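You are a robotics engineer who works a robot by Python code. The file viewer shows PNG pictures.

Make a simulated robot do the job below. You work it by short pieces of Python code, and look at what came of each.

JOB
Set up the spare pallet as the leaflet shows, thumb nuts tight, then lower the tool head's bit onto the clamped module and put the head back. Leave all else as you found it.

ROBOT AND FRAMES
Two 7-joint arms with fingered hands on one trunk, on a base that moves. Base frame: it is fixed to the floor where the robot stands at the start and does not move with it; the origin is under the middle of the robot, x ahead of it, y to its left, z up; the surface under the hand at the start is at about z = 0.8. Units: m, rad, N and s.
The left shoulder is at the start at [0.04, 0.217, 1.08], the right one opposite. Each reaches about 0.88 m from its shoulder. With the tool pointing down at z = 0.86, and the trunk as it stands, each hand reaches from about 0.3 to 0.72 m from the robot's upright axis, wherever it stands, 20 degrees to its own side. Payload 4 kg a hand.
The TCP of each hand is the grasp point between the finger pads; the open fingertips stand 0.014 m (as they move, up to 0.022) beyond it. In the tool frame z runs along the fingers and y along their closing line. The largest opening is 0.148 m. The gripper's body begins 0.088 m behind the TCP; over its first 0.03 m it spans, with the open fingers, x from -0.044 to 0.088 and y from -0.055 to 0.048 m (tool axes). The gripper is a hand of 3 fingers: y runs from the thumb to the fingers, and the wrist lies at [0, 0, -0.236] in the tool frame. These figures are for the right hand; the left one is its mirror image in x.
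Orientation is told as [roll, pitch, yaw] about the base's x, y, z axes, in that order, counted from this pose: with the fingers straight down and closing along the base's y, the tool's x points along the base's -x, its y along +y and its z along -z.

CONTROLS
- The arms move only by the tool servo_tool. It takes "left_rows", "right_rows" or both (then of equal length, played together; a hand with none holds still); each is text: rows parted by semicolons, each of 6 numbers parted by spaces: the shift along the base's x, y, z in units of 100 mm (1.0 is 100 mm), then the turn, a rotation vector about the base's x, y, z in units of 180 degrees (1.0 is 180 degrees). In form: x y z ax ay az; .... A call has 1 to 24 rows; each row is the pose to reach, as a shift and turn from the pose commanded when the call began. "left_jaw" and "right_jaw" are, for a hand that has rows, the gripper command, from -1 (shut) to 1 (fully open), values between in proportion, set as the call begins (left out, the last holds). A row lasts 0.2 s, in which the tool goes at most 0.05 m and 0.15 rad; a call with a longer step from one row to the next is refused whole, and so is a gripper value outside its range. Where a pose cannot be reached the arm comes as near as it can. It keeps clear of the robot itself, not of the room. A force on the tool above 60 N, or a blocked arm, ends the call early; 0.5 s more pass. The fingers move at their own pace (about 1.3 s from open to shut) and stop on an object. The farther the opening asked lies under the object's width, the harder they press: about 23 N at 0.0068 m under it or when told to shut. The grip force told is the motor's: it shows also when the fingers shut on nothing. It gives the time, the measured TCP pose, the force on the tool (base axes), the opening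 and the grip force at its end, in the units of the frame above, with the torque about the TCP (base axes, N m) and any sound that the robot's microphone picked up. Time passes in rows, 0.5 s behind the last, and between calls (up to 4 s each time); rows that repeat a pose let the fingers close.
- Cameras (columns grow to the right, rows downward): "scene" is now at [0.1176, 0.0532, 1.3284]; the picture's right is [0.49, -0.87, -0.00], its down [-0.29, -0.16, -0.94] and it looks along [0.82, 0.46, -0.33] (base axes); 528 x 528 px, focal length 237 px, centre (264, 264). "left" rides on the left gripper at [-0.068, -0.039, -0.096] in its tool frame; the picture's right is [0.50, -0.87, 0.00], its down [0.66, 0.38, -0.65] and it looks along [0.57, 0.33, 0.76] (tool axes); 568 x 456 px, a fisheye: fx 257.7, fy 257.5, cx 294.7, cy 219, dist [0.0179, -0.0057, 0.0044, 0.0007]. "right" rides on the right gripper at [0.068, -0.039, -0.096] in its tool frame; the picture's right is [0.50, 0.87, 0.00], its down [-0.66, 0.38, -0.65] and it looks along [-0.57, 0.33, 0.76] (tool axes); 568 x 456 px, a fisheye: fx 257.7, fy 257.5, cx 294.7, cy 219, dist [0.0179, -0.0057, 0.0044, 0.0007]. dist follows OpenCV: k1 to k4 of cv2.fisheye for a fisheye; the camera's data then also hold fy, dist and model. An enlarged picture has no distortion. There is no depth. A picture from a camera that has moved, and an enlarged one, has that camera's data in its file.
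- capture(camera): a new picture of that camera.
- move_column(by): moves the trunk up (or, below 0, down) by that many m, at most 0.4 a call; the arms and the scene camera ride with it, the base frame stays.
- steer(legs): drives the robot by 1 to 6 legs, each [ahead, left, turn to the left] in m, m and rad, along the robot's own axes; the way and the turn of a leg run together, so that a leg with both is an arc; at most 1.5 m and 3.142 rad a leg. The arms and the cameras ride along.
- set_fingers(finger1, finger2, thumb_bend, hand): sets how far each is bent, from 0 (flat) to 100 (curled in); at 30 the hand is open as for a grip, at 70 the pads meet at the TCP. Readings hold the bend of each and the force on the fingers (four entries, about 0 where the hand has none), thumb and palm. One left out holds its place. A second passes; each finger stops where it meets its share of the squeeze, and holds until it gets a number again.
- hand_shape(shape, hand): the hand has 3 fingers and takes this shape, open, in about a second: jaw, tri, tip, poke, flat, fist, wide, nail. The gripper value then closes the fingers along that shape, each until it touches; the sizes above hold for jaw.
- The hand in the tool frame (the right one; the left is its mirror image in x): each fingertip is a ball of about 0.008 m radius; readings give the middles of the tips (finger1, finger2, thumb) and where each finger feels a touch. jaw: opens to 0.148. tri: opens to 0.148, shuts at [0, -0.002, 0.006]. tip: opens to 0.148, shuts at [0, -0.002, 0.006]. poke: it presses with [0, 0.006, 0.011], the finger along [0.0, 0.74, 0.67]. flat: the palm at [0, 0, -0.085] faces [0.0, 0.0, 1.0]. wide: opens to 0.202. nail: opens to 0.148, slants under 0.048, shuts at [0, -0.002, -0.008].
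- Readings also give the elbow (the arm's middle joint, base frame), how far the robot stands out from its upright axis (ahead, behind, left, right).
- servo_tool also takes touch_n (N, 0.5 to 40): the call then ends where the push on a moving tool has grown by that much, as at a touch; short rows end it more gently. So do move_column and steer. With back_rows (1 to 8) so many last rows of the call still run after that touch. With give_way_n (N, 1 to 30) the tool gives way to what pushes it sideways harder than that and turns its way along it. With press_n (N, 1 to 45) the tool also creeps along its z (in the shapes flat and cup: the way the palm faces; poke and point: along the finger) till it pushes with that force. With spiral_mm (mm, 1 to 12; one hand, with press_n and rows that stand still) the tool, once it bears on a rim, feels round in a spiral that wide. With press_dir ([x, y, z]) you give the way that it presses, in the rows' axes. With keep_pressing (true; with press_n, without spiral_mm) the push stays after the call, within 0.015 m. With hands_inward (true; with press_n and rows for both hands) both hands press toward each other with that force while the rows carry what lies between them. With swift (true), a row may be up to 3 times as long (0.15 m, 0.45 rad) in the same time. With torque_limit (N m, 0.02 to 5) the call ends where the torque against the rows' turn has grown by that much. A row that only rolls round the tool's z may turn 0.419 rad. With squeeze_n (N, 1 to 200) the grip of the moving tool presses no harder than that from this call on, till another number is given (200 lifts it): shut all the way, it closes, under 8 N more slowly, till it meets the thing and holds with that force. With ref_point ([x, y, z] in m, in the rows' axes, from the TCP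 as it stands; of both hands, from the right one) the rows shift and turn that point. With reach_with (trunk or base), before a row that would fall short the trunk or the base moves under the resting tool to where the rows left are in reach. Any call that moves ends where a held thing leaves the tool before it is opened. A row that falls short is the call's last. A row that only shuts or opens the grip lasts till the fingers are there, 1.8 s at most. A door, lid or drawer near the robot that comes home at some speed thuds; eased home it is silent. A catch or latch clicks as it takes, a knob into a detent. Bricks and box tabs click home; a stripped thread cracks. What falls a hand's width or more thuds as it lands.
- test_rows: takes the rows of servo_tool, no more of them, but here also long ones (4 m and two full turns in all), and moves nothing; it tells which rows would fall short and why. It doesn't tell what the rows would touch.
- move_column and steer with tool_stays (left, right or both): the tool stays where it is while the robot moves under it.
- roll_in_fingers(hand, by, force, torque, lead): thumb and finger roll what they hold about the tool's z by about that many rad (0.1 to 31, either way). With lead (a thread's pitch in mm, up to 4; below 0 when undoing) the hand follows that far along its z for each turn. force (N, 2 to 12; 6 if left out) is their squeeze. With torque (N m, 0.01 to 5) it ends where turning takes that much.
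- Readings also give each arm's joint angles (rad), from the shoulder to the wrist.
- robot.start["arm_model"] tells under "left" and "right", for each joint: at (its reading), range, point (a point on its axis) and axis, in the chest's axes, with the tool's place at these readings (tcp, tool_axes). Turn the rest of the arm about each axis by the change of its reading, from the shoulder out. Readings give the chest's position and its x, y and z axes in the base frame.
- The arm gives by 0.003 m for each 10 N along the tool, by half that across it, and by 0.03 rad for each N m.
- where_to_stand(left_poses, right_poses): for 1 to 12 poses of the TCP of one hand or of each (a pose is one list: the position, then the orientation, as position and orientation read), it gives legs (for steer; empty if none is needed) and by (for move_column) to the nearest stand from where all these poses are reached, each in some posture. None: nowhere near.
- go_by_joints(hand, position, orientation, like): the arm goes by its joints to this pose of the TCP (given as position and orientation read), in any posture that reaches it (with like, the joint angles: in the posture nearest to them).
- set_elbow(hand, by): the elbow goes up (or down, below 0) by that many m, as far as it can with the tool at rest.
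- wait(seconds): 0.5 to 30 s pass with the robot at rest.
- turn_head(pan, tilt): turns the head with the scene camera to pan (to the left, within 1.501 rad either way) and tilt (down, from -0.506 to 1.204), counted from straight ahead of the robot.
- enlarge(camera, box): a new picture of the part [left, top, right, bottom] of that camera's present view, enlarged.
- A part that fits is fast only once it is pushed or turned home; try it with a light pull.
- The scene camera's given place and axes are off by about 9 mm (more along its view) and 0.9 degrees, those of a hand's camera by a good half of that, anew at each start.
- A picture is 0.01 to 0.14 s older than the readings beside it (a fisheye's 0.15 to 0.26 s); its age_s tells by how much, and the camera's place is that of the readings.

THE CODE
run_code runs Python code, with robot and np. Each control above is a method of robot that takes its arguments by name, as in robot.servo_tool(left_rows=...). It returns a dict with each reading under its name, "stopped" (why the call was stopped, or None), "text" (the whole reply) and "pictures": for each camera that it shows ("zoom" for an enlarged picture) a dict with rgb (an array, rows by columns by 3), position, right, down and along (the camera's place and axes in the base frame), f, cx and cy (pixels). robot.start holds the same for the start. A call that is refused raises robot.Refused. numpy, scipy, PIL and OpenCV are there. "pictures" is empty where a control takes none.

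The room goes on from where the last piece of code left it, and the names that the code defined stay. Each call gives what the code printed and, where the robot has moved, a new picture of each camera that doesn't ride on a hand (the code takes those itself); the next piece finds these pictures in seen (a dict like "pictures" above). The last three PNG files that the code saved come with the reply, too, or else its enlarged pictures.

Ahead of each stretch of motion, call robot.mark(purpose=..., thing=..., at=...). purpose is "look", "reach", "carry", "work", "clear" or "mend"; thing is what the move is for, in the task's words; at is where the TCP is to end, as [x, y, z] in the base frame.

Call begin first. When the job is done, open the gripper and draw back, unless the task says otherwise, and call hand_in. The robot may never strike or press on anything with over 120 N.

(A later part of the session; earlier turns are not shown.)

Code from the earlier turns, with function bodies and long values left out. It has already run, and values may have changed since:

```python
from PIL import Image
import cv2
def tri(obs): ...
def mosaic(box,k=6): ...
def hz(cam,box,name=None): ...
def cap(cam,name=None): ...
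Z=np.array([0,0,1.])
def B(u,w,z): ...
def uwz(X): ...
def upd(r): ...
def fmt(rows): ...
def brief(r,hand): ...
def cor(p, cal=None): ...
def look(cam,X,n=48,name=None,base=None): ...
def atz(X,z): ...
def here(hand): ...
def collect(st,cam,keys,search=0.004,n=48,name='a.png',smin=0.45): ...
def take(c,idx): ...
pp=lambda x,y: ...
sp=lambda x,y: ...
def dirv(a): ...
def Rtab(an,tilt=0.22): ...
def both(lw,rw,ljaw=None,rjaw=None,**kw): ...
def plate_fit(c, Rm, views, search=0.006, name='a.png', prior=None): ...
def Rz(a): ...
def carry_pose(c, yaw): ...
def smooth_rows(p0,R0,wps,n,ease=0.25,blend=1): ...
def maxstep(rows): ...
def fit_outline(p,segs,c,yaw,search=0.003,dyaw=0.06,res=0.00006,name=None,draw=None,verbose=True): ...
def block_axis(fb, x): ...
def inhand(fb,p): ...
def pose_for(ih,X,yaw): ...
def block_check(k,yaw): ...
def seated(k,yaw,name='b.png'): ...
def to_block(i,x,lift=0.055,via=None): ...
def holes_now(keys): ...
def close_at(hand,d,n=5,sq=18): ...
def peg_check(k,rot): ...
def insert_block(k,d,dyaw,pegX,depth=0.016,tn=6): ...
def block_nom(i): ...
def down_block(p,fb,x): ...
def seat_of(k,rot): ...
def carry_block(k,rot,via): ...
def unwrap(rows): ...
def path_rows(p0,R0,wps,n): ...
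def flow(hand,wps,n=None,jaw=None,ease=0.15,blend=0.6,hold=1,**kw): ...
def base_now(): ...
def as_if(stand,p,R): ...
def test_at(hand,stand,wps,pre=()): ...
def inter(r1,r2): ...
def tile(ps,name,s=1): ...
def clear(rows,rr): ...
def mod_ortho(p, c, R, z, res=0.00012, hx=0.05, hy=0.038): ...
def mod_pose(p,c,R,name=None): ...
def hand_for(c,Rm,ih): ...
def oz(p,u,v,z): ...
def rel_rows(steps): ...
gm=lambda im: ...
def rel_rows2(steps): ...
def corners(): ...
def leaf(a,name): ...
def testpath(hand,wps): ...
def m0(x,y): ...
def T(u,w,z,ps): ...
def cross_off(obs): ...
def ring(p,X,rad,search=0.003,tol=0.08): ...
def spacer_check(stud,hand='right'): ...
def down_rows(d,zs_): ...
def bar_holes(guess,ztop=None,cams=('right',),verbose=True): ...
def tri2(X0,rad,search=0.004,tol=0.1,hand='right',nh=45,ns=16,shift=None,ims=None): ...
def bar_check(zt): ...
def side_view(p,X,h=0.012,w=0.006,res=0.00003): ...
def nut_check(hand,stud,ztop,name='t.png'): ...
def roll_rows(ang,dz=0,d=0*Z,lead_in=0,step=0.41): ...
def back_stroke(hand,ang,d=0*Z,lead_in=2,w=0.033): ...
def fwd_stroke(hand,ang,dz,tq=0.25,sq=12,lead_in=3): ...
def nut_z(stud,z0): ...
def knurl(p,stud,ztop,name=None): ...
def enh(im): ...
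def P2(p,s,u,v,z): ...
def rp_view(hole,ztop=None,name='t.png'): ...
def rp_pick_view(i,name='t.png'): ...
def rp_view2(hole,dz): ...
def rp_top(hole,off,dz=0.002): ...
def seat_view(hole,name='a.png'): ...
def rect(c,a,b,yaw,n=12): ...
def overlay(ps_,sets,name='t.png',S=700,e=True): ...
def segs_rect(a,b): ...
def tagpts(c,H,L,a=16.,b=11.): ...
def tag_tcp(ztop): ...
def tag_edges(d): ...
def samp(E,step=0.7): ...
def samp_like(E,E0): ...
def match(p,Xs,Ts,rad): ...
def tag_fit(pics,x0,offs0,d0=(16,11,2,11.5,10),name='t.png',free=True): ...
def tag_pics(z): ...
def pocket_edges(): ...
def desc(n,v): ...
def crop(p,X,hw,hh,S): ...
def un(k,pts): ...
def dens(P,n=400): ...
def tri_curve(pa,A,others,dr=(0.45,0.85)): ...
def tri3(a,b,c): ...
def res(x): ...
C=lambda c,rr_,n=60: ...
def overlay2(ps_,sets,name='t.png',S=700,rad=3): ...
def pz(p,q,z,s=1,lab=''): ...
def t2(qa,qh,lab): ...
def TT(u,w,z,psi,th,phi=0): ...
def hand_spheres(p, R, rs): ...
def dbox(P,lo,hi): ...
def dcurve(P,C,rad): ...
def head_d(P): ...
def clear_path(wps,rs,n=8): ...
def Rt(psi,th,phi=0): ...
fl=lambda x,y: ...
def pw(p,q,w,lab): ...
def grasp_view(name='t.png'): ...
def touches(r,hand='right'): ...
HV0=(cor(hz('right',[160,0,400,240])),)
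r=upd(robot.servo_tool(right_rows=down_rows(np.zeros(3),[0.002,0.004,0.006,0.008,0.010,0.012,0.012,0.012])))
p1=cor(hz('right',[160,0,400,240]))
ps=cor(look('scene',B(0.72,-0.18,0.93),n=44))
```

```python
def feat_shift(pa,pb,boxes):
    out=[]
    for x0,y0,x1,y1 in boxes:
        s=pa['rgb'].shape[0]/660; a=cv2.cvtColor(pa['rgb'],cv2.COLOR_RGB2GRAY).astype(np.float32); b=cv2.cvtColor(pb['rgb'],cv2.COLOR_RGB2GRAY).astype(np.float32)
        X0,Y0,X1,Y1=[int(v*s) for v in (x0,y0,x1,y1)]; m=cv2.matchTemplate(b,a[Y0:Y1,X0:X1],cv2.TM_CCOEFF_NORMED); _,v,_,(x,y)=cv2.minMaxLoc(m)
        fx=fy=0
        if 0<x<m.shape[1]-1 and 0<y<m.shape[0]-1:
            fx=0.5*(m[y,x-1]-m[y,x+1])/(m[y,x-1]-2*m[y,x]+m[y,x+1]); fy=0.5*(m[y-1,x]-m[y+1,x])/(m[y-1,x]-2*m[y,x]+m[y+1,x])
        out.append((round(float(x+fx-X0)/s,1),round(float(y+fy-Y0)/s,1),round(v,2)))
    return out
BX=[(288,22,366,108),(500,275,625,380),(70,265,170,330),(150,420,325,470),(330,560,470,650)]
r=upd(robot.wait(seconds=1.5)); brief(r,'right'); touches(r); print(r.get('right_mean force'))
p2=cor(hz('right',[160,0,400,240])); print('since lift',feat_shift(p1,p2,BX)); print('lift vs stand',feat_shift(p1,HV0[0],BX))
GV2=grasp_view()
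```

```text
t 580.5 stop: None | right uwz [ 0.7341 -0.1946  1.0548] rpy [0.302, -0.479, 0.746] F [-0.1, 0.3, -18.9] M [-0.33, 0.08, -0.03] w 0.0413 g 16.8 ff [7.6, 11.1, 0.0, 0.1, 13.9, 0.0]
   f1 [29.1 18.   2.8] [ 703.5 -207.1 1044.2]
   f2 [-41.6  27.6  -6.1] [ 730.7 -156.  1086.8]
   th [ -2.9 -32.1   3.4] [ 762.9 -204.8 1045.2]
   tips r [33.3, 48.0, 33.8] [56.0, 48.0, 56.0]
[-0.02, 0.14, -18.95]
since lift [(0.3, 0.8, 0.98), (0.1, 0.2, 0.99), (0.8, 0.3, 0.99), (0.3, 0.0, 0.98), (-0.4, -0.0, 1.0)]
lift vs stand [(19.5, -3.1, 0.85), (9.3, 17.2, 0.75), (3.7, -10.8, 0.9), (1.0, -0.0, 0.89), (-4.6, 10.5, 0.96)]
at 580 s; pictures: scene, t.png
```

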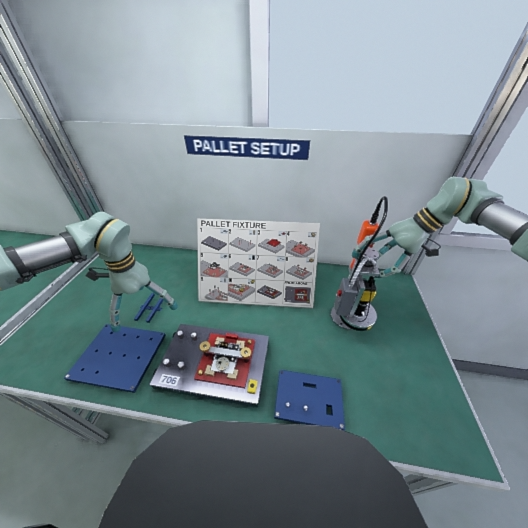

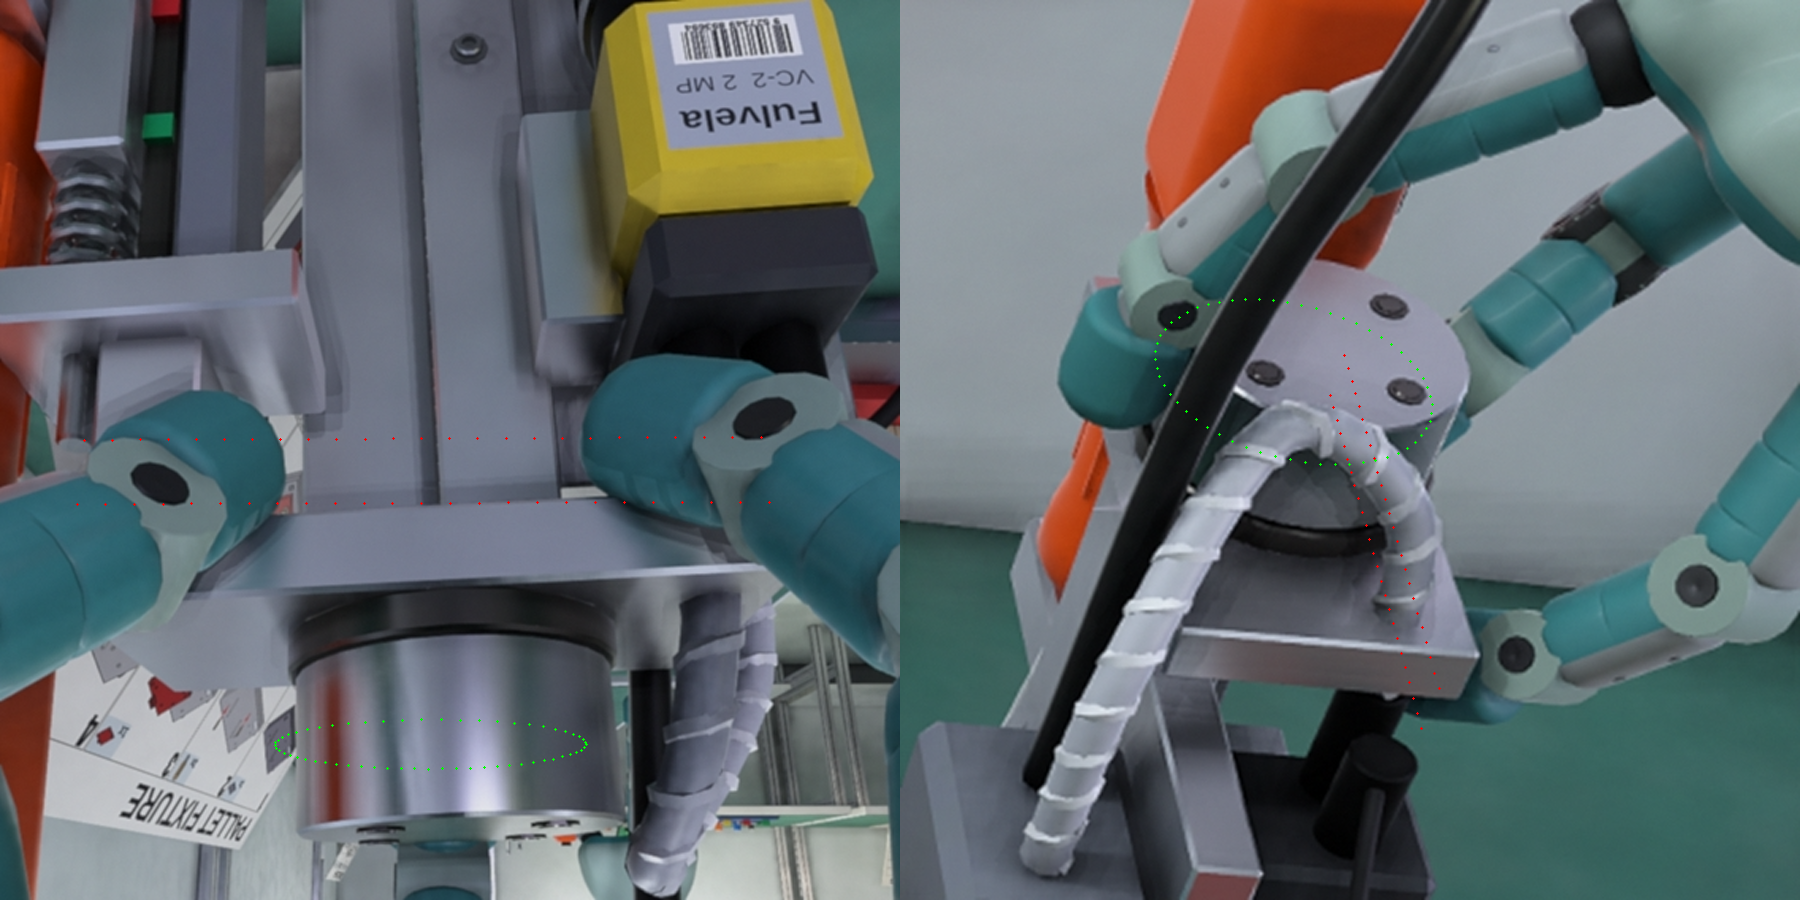

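```python
t,R=here('right'); RG=R.copy(); TUP=t.copy()
wp=[(atz(t,1.114),R),(B(0.650,-0.175,1.121),R),(B(0.500,0.050,1.121),R),(B(0.432,0.158,1.119),R),(B(0.432,0.158,1.104),R)]
print(testpath('right',wp+[(B(0.432,0.158,1.06),R)]))
r=flow('right',wp,n=24,ease=0.22,blend=0.5,hold=0); touches(r)
p3=cor(hz('right',[160,0,400,240])); print('since lift',feat_shift(p2,p3,BX))
pl=cor(look('left',B(0.50,0.17,0.875),n=40)); 
Image.fromarray(np.hstack([enh(cv2.resize(x['rgb'][::-1,::-1],(900,900),interpolation=cv2.INTER_CUBIC)) for x in (pl,p3)])).save('t.png')
```

```text
every row is in reach
True
t 586.6 stop: None | right uwz [0.4318 0.1576 1.1036] rpy [0.308, -0.475, 0.743] F [0.0, -0.3, -18.6] M [-0.37, 0.12, -0.04] w 0.0405 g 16.3 ff [7.9, 11.3, 0.0, 0.0, 13.3, 0.0]
    ["right joints allow a turn about the tool's z of: [1.571, -5.411]"]
   rows 24 cam-tcp [ 432.   158.3 1103.7] aim [ 432.  158. 1104.]
   f1 [27.3 17.3  5.5] [ 403.2  148.7 1091.2]
   f2 [-41.7  27.1  -5.8] [ 429.7  197.3 1134.9]
   th [ -4.1 -31.2   4.2] [ 460.9  150.1 1093.6]
   tips r [33.3, 48.6, 33.6] [55.0, 48.0, 56.0]
since lift [(-10.9, 13.2, 0.74), (-9.5, 1.4, 0.76), (-3.8, 8.5, 0.95), (206.8, 141.6, 0.74), (6.3, -2.3, 0.94)]
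at 587 s; pictures: scene, t.png
```

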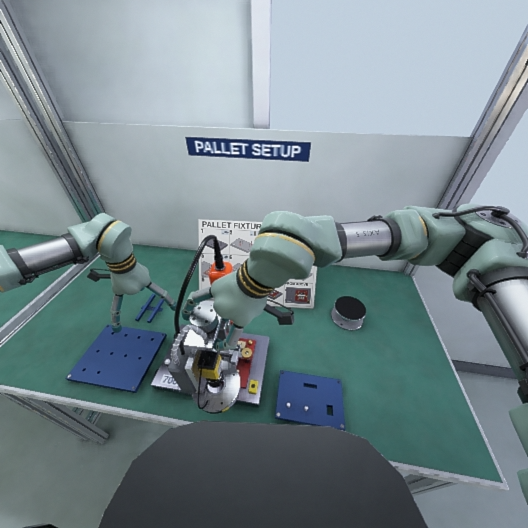

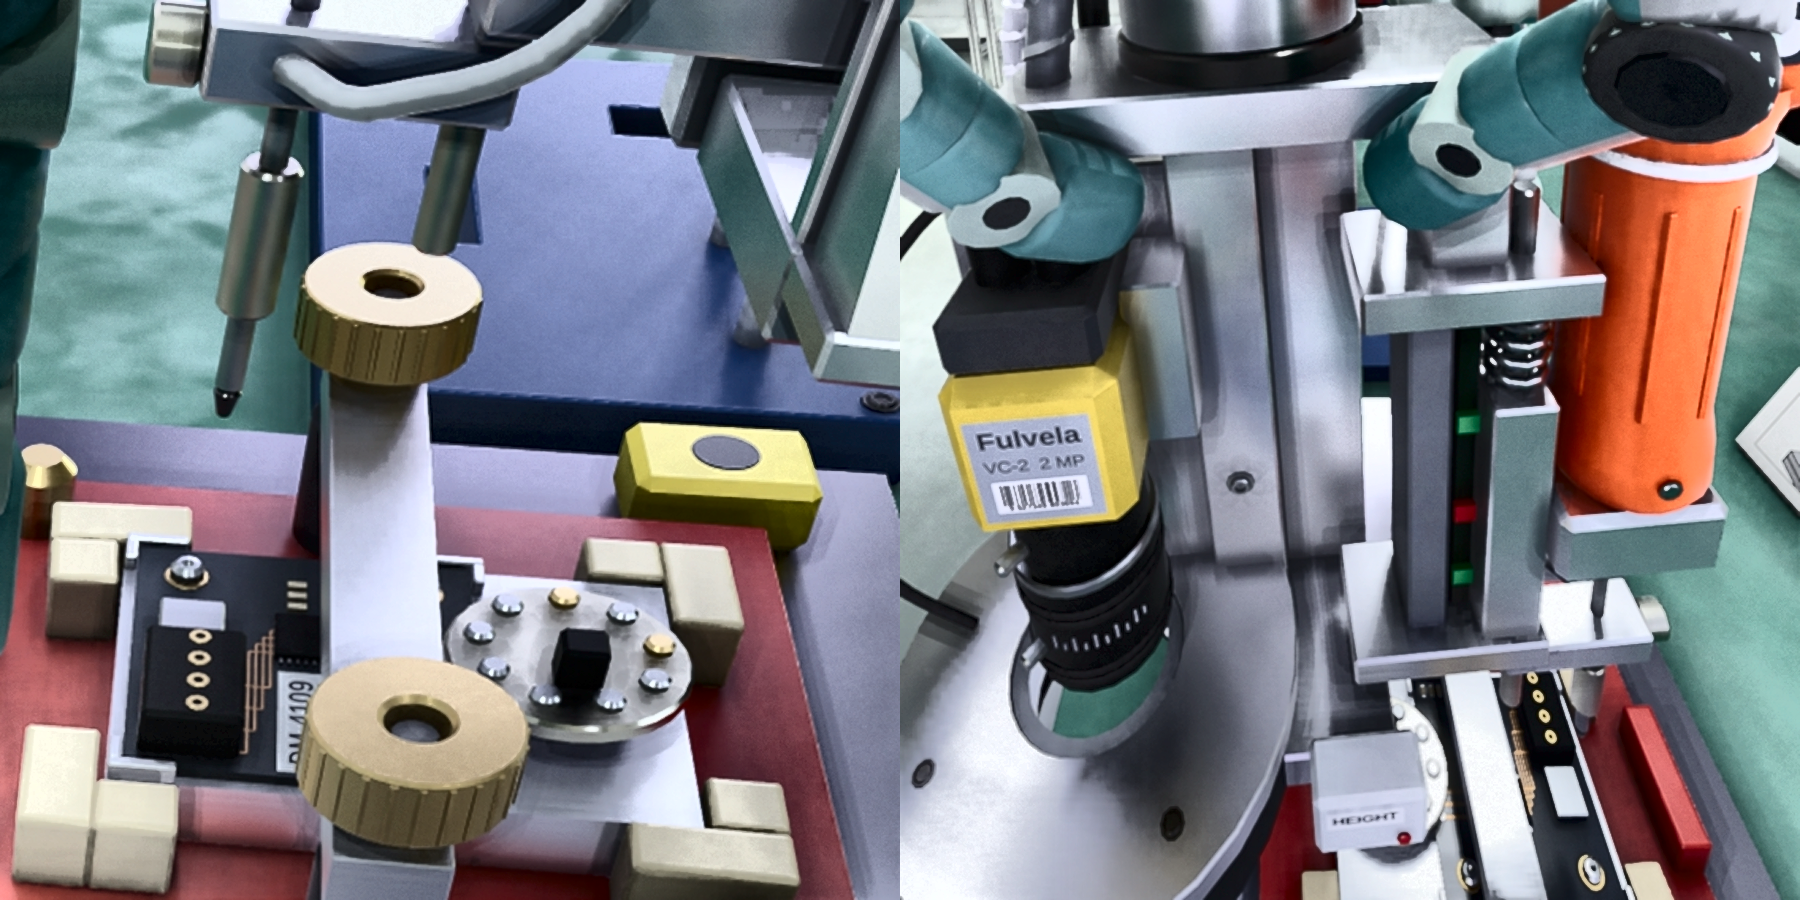

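```python
def unf(p,x,y,S=900): s=p['rgb'].shape[0]/S; return ((S-x)*s-0.5-0.5,(S-y)*s-0.5-0.5)
Xs,e=tri([(pl,*unf(pl,187,567)),(p3,*unf(p3,1592-900,868))]); print('screw',(uwz(Xs)*1e3).round(1),e)
SCR=B(0.5287,0.1560,0.851)
def tip_view(name='t.png',z=0.865):
    a=cor(look('left',B(0.522,0.16,z),n=22)); b=cor(look('right',B(0.522,0.16,z),n=26))
    Image.fromarray(np.hstack([enh(cv2.resize(x['rgb'][::-1,::-1],(900,900),interpolation=cv2.INTER_CUBIC)) for x in (a,b)])).save(name); return a,b
Xt,e=tri([(pl,*unf(pl,225,417)),(p3,*unf(p3,1581-900,735))]); print('tip',(uwz(Xt)*1e3).round(1),e,'tip-screw',(uwz(Xt-Xs)*1e3).round(1))
TV=tip_view()
```

```text
screw [530.5 157.3 851.3] [0.0001, 0.0001]
tip [528.7 171.3 885.1] [0.0002, 0.0002] tip-screw [-1.8 14.  33.8]
at 587 s; pictures: t.png
```

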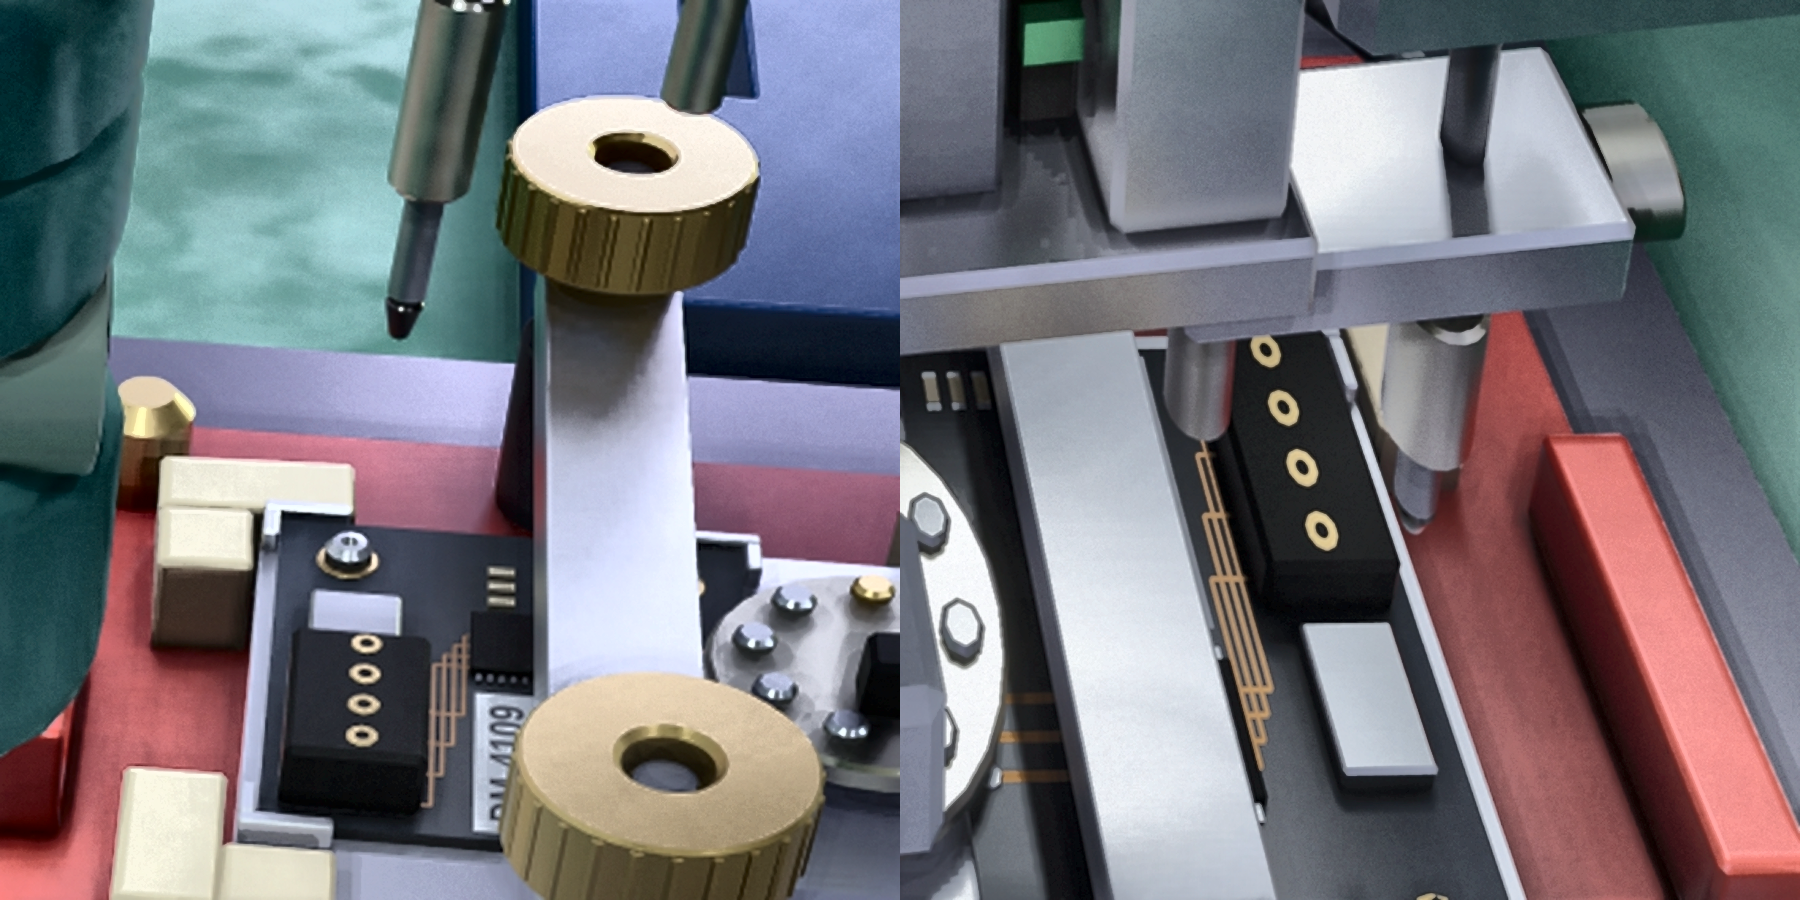

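```python
robot.mark(purpose="work",thing="tool head's bit onto the module",at=list(B(0.4265,0.150,1.065)))
d=B(-0.0053,-0.008,0)
rows=[list((d*s+z*Z)*10)+[0,0,0] for s,z in ((0.3,-0.003),(0.6,-0.007),(0.85,-0.012),(1,-0.017),(1,-0.022),(1,-0.027),(1,-0.031),(1,-0.034),(1,-0.037),(1,-0.039),(1,-0.041),(1,-0.043),(1,-0.045))]
r=upd(robot.servo_tool(right_rows=fmt(rows),touch_n=3.5)); brief(r,'right'); touches(r); print((uwz(here('right')[0])*1e3).round(1))
TV=tip_view(z=0.855); p4=cor(hz('right',[160,0,400,240])); print(feat_shift(p3,p4,BX))
```

```text
t 588.9 stop: stopped in row 9 (right hand): the force on the tool changed by as much as was asked; the commanded pose now lies on the row's line, as far along as the tool got | right uwz [0.4278 0.1507 1.0733] rpy [0.305, -0.478, 0.745] F [-0.6, 1.1, -16.8] M [-0.39, 0.06, 0.03] w 0.04 g 15.4 ff [7.5, 11.1, 0.0, 0.0, 12.4, 0.0]
    ["right joints allow a turn about the tool's z of: [1.571, -6.283]", "stopped in row 9 (right hand): the force on the tool changed by as much as was asked; the commanded pose now lies on the row's line, as far along as the tool got"]
   f1 [27.6 15.6  5.8] [ 400.3  140.7 1060.1]
   f2 [-42.2  28.3  -4.4] [ 424.5  191.7 1104.2]
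   th [ -3.3 -28.2   4.1] [ 453.7  143.6 1064. ]
   tips r [34.2, 48.6, 31.7] [55.0, 47.0, 57.0]
[ 427.7  151.1 1073.5]
[(-12.3, 9.0, 0.63), (-7.2, -0.2, 0.83), (-4.6, 9.4, 0.98), (1.6, 6.0, 0.85), (4.7, -0.2, 0.98)]
at 589 s; pictures: scene, t.png
```

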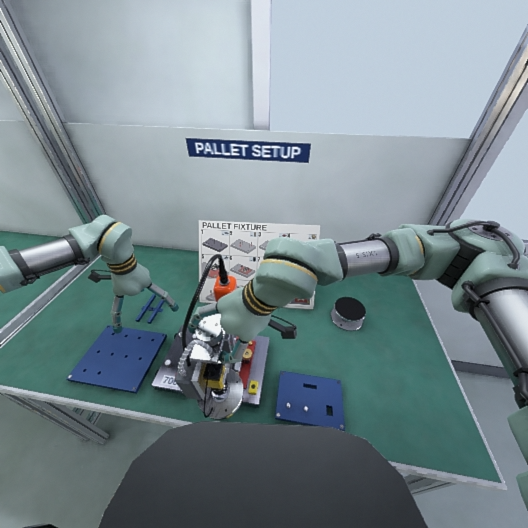

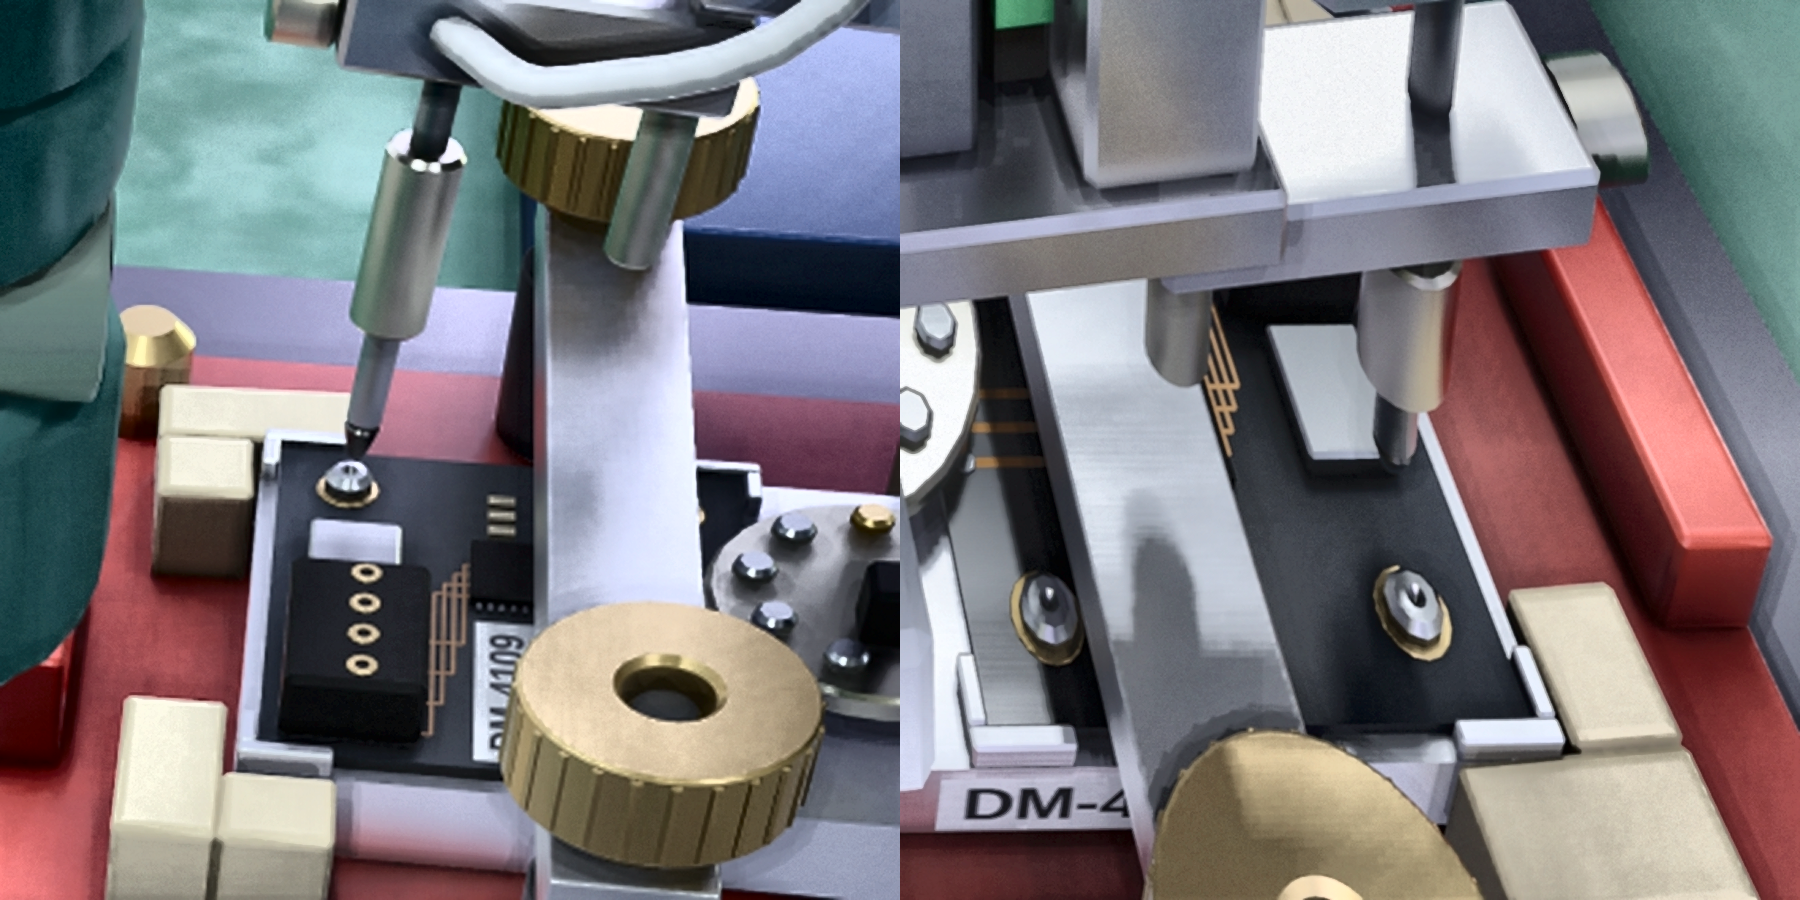

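```python
a,b=TV
Xs,e=tri([(a,*unf(a,349,474)),(b,*unf(b,1416-900,597))]); print('screw',(uwz(Xs)*1e3).round(1),e)
Xt,e=tri([(a,*unf(a,356,459)),(b,*unf(b,1396-900,470))]); print('tip',(uwz(Xt)*1e3).round(1),e,'tip-screw',(uwz(Xt-Xs)*1e3).round(1))
Xn,e=tri([(a,*unf(a,628,260)),(b,*unf(b,1185-900,372))]); print('nozzle',(uwz(Xn)*1e3).round(1),e)
Xc,e=tri([(a,*unf(a,401,529)),(b,*unf(b,1307-900,458))]); print('can corner',(uwz(Xc)*1e3).round(1),e)
L1=cor(look('left',B(0.42,0.19,0.885),n=60)); S1=cor(look('scene',B(0.41,0.16,0.89),n=44)); R1=cor(cap('right'))
Image.fromarray(enh(cv2.resize(L1['rgb'][::-1,::-1],(1100,1100),interpolation=cv2.INTER_CUBIC))).save('t.png')
Image.fromarray(np.hstack([cv2.resize(S1['rgb'],(800,800),interpolation=cv2.INTER_CUBIC),cv2.resize(R1['rgb'][::-1,::-1],(996,800),interpolation=cv2.INTER_CUBIC)])).save('a.png')
```

```text
screw [530.5 158.8 852.1] [0.0005, 0.0005]
tip [530.5 165.6 858.4] [0.0003, 0.0003] tip-screw [-0.   6.8  6.3]
nozzle [504.7 161.1 881.7] [0.0003, 0.0003]
can corner [524.3 169.7 852.5] [0.0007, 0.0007]
at 589 s; pictures: t.png, a.png
```

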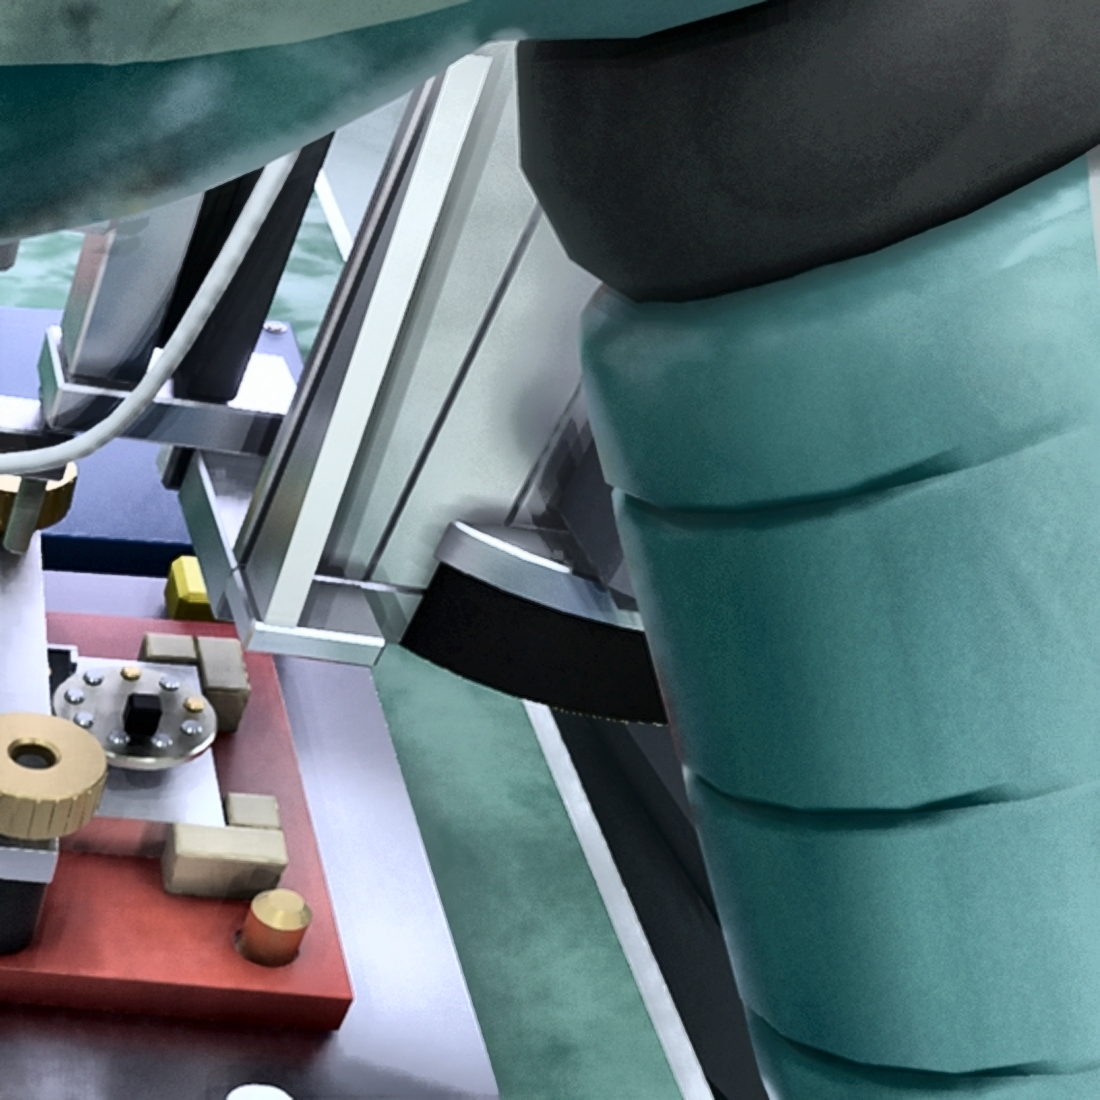

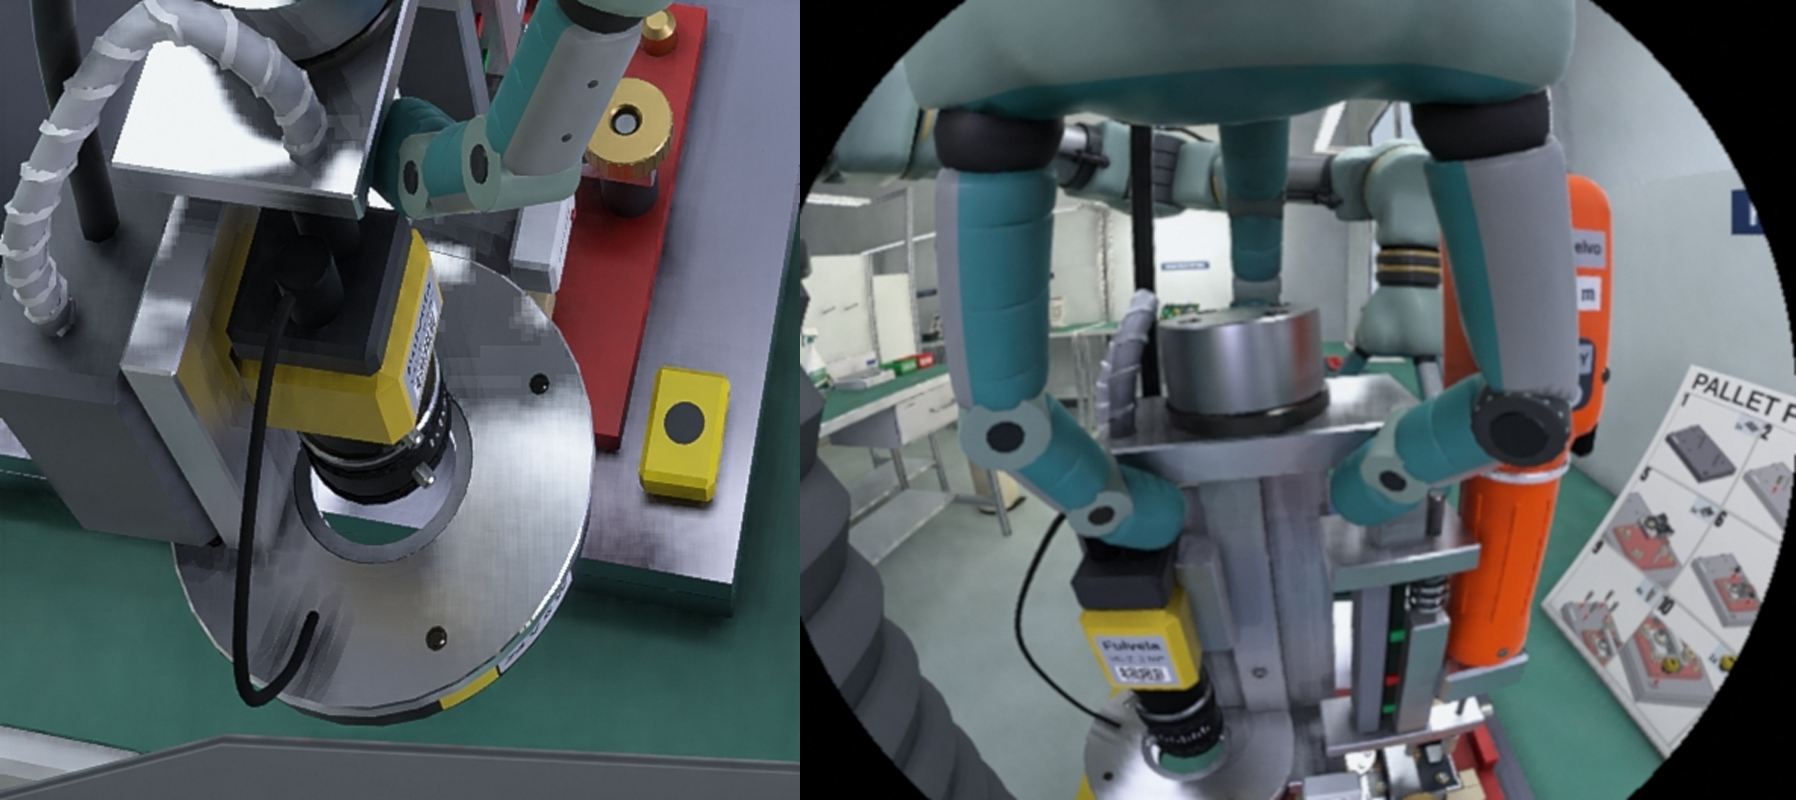

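```python
r=upd(robot.wait(seconds=1.0)); brief(r,'right'); touches(r); print([l for l in r['text'].split('\n') if 'mean' in l])
F=np.array(r['right_mean force']); M=np.array(r['right_moment']); print('F',uwz(F).round(2),'M',uwz(M).round(3),'free M',uwz([-0.37,0.12,-0.04]).round(3),uwz([-0.335,0.095,0]).round(3))
TV2=tip_view(z=0.855); p5=cor(hz('right',[160,0,400,240])); print(feat_shift(p4,p5,BX))
```

```text
t 589.9 stop: None | right uwz [0.4277 0.1506 1.0733] rpy [0.305, -0.477, 0.743] F [0.6, 0.2, -17.4] M [-0.35, 0.05, -0.01] w 0.04 g 16.0 ff [7.6, 11.1, 0.0, 0.1, 12.6, 0.0]
   f1 [28.6 15.5  6.4] [ 399.8  140.1 1059.1]
   f2 [-42.   27.3  -5. ] [ 425.2  190.7 1104.3]
   th [ -3.4 -28.8   4.7] [ 454.2  143.5 1063.4]
   tips r [34.2, 48.6, 31.7] [55.0, 47.0, 57.0]
['left_mean force: [-0.19, -0.31, -0.02]', 'right_mean force: [-0.65, 0.02, -16.97]']
F [ -0.64  -0.12 -16.97] M [-0.352 -0.028 -0.01 ] free M [-0.387  0.036 -0.04 ] [-0.348  0.019  0.   ]
[(-0.2, 0.1, 0.99), (-0.4, 0.1, 0.96), (-0.5, -0.0, 1.0), (-0.2, -0.0, 1.0), (-0.1, -0.1, 1.0)]
at 590 s; pictures: scene, t.png
```

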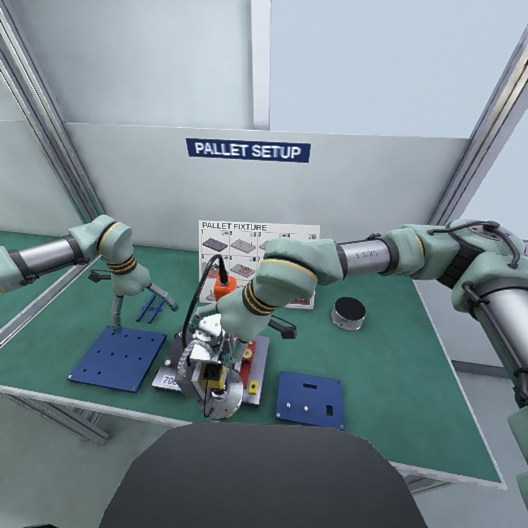

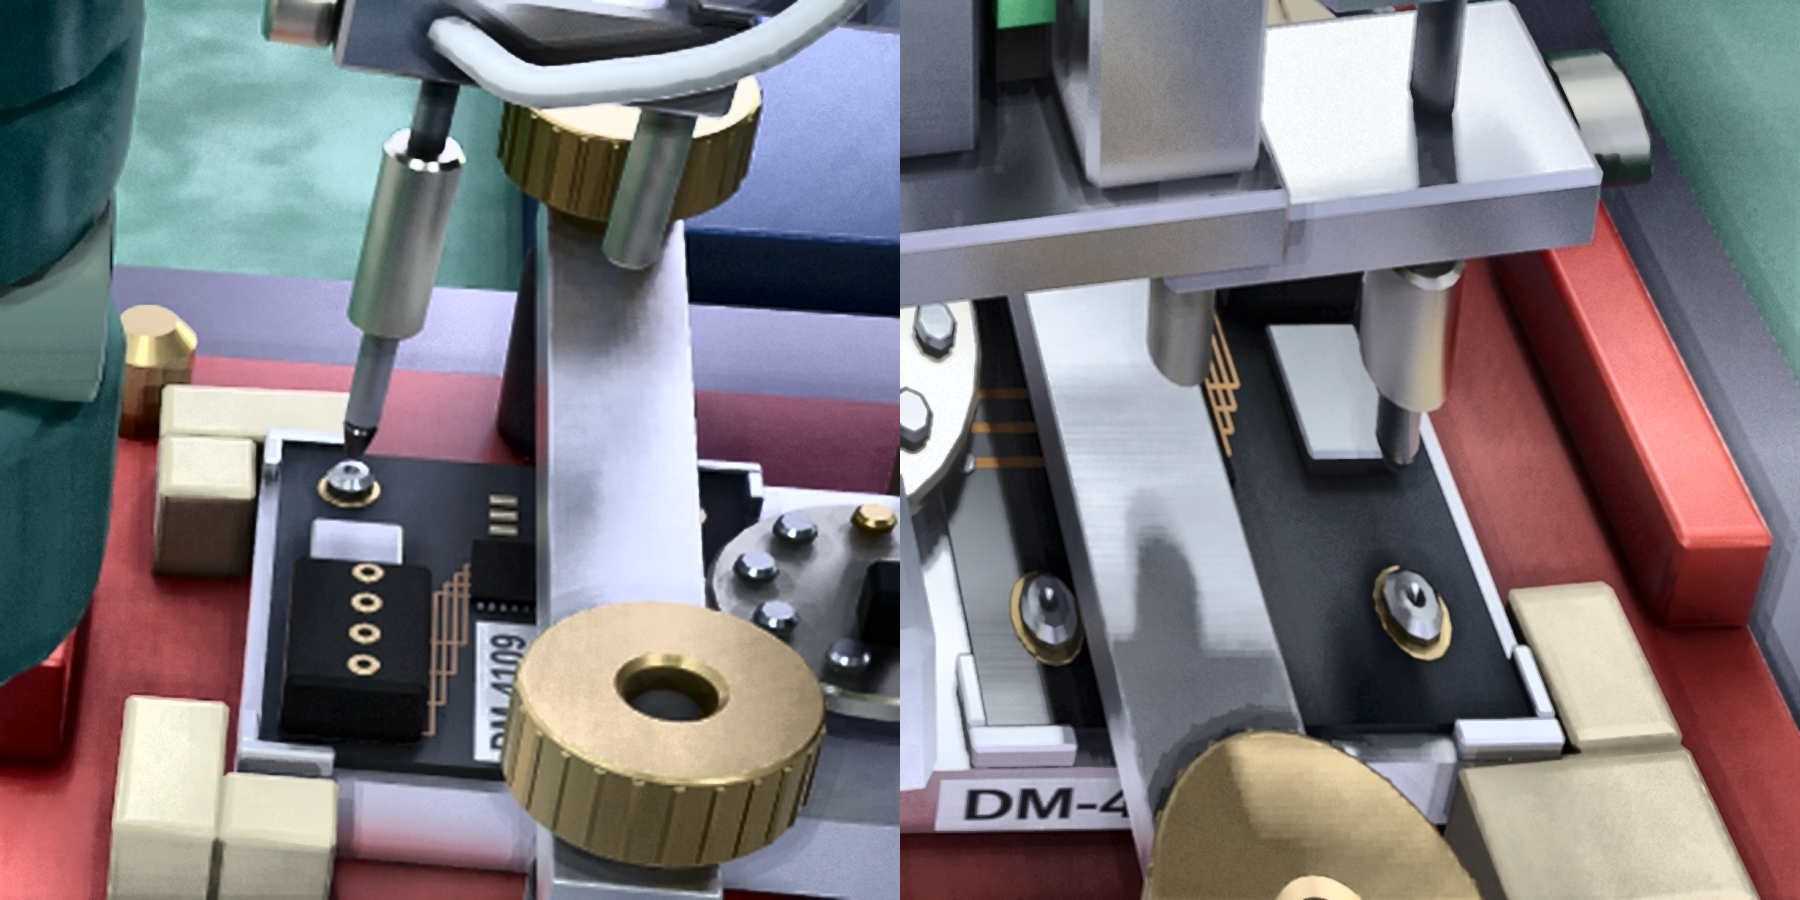

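```python
robot.mark(purpose="carry",thing="tool head",at=list(B(0.734,-0.194,1.043)))
t,R=here('right')
wp=[(atz(t,1.116),RG),(B(0.500,0.050,1.121),RG),(B(0.650,-0.175,1.121),RG),(B(0.730,-0.196,1.118),RG),(B(0.730,-0.196,1.078),RG)]
r=flow('right',wp,n=24,ease=0.22,blend=0.5,hold=0); touches(r)
p6=cor(hz('right',[160,0,400,240])); print('vs over module',feat_shift(p3,p6,BX)); print('vs first lift',feat_shift(p2,p6,BX))
ps=cor(look('scene',B(0.72,-0.18,0.93),n=44))
Image.fromarray(np.hstack([cv2.resize(x['rgb'],(660,660),interpolation=cv2.INTER_CUBIC) for x in (HV0[0],p6,ps)])).save('t.png')
```

```text
t 593.2 stop: stopped in row 15 (right hand): the held thing left the tool; the commanded pose is now the measured one | right uwz [ 0.5765 -0.0641  1.1288] rpy [0.3, -0.49, 0.745] F [0.6, -1.1, 0.0] M [0.01, 0.01, -0.01] w 0.039 g 0.0 ff [0.1, 0.1, 0.0, 0.1, 0.1, 0.0]
    ["right joints allow a turn about the tool's z of: [1.745, -4.189]", 'stopped in row 15 (right hand): the held thing left the tool; the commanded pose is now the measured one']
   rows 24 cam-tcp [ 577.2  -64.  1128.8] aim [ 730. -196. 1078.]
   tips r [27.3, 33.3, 32.5] [60.0, 55.0, 56.0]
vs over module [(-228.7, 244.9, 0.62), (22.1, -74.7, 0.22), (-61.4, 271.5, 0.58), (201.6, -185.0, 0.43), (-313.1, -35.1, 0.63)]
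vs first lift [(241.7, 286.0, 0.62), (-386.5, -261.8, 0.3), (-62.0, 280.5, 0.62), (-149.9, 105.7, 0.58), (-310.2, -35.3, 0.64)]
at 594 s; pictures: scene, t.png
```

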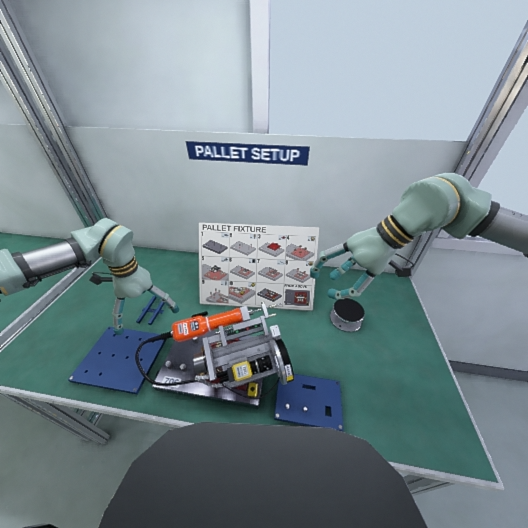

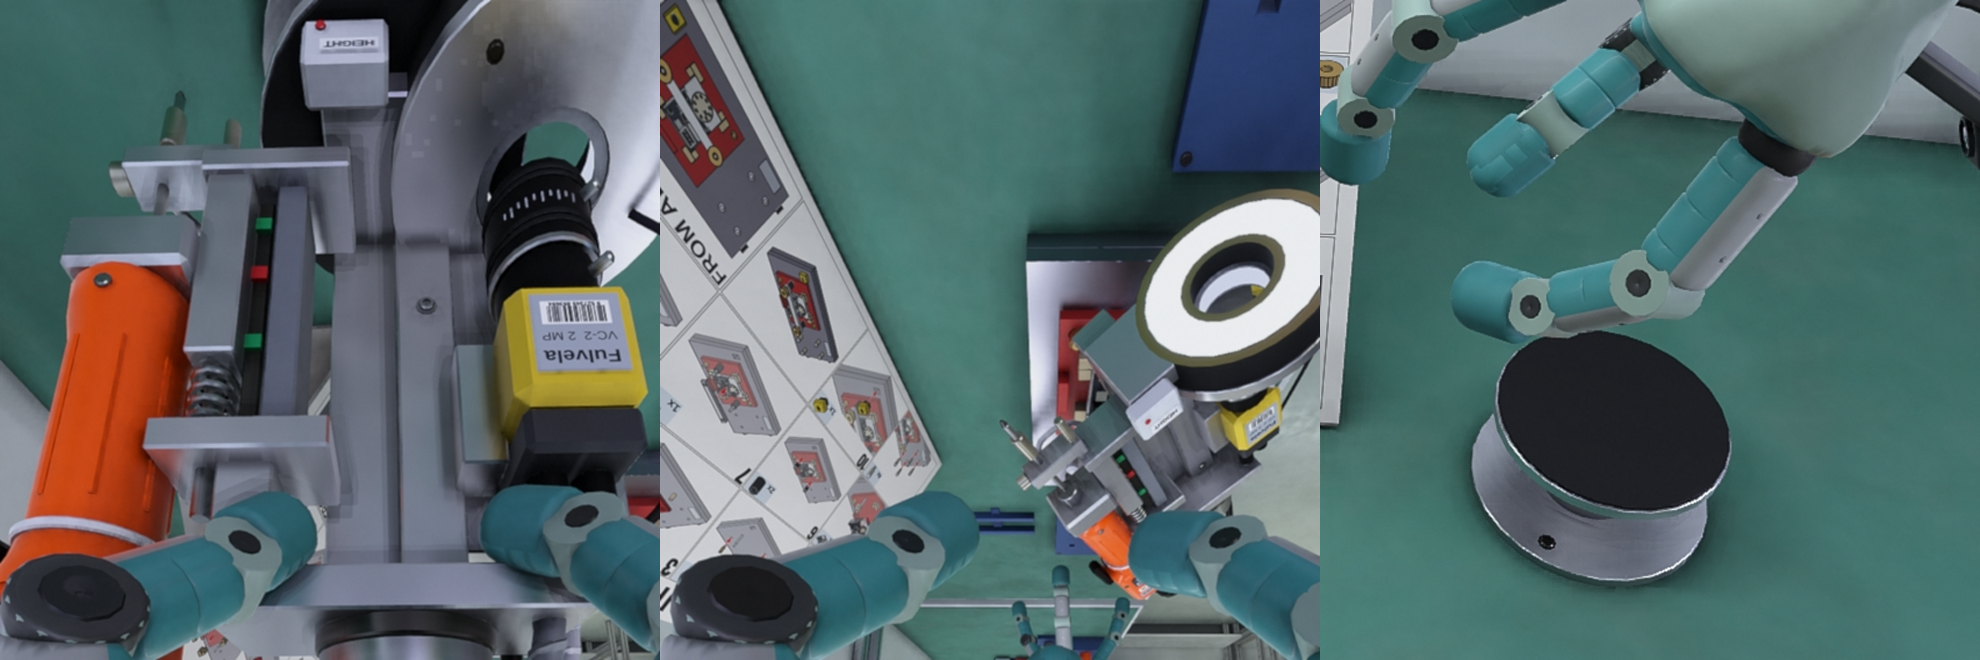

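```python
print(r['text'])
r=upd(robot.wait(seconds=1.0)); brief(r,'right'); brief(r,'left')
F1=cor(mosaic([130,290,306,420])); Image.fromarray(cv2.resize(F1['rgb'],None,fx=1.6,fy=1.6,interpolation=cv2.INTER_CUBIC)).save('t.png')
FL=cor(look('left',B(0.47,0.22,0.87),n=110)); FR=cor(look('right',B(0.48,0.14,0.87),n=100))
Image.fromarray(cv2.resize(FL['rgb'][::-1,::-1],(1100,1100),interpolation=cv2.INTER_CUBIC)).save('a.png')
Image.fromarray(cv2.resize(FR['rgb'][::-1,::-1],(1100,1100),interpolation=cv2.INTER_CUBIC)).save('b.png')
```

```text
clock: 593.2
left_position: [0.6259, 0.2879, 0.9643]
left_orientation: [0.0, 0.004, 2.018]
left_force: [0.5, 0.3, 0.5]
left_moment: [0.03, 0.0, 0.02]
left_gripper_width: 0.1474
left_grip_force: 0.1
left_shape: tip
left_bend: [30.0, 30.0, 30.0]
left_finger forces: [0.0, 0.1, 0.1, 0.1, 0.0, 0.1]
left_fingertips: [[-0.072, 0.0409, 0.0057], [0.0707, 0.0416, 0.0056], [-0.0008, -0.0817, 0.0063]]
left_joint angles: [1.415, 0.934, -1.588, 1.564, -2.187, 1.705, 0.66]
left_elbow: [0.397, 0.4505, 1.2454]
right_position: [0.5482, -0.1895, 1.1288]
right_orientation: [0.3, -0.49, 0.745]
right_force: [0.6, -1.1, 0.0]
right_moment: [0.01, 0.01, -0.01]
right_gripper_width: 0.039
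right_grip_force: 0.0
right_shape: fingers
right_bend: [60.0, 55.0, 56.0]
right_finger forces: [0.1, 0.1, 0.0, 0.1, 0.1, 0.0]
right_fingertips: [[0.0218, 0.0165, 0.0067], [-0.0296, 0.0152, 0.0088], [0.0004, -0.0325, 0.0061]]
right_joint angles: [1.588, 0.873, -1.44, 1.892, -1.684, 1.393, 1.25]
right_elbow: [0.3221, -0.516, 1.2927]
right joints allow a turn about the tool's z of: [1.745, -4.189]
trunk travel left (down, up): [-0.453, 0.052]
robot x, y, heading: [0.0704, -0.0149, -0.096]
stands out: [0.606, 0.276, 0.561, 0.546]
chest position: [0.0782, -0.0131, 1.2821]
chest axes: [[0.9955, -0.0943, -0.005], [0.0943, 0.9955, -0.0007], [0.005, 0.0002, 1.0]]
head pan, tilt: [0.051, 0.702]
stopped in row 15 (right hand): the held thing left the tool; the commanded pose is now the measured one
t 595.3 stop: None | right uwz [ 0.5758 -0.064   1.1285] rpy [0.3, -0.49, 0.745] F [0.0, 0.0, -0.1] M [0.01, -0.01, -0.02] w 0.0392 g 0.0 ff [0.0, 0.0, 0.0, 0.1, 0.0, 0.0]
    ['heard: pop']
t 595.3 stop: None | left uwz [0.547  0.4196 0.9639] rpy [-0.001, 0.005, 2.017] F [0.7, 0.7, 0.0] M [0.0, 0.02, 0.0] w 0.1474 g 0.1 ff [0.0, 0.0, 0.0, 0.0, 0.0, 0.1]
    ['heard: pop']
at 595 s; pictures: scene, t.png, a.png, b.png
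```

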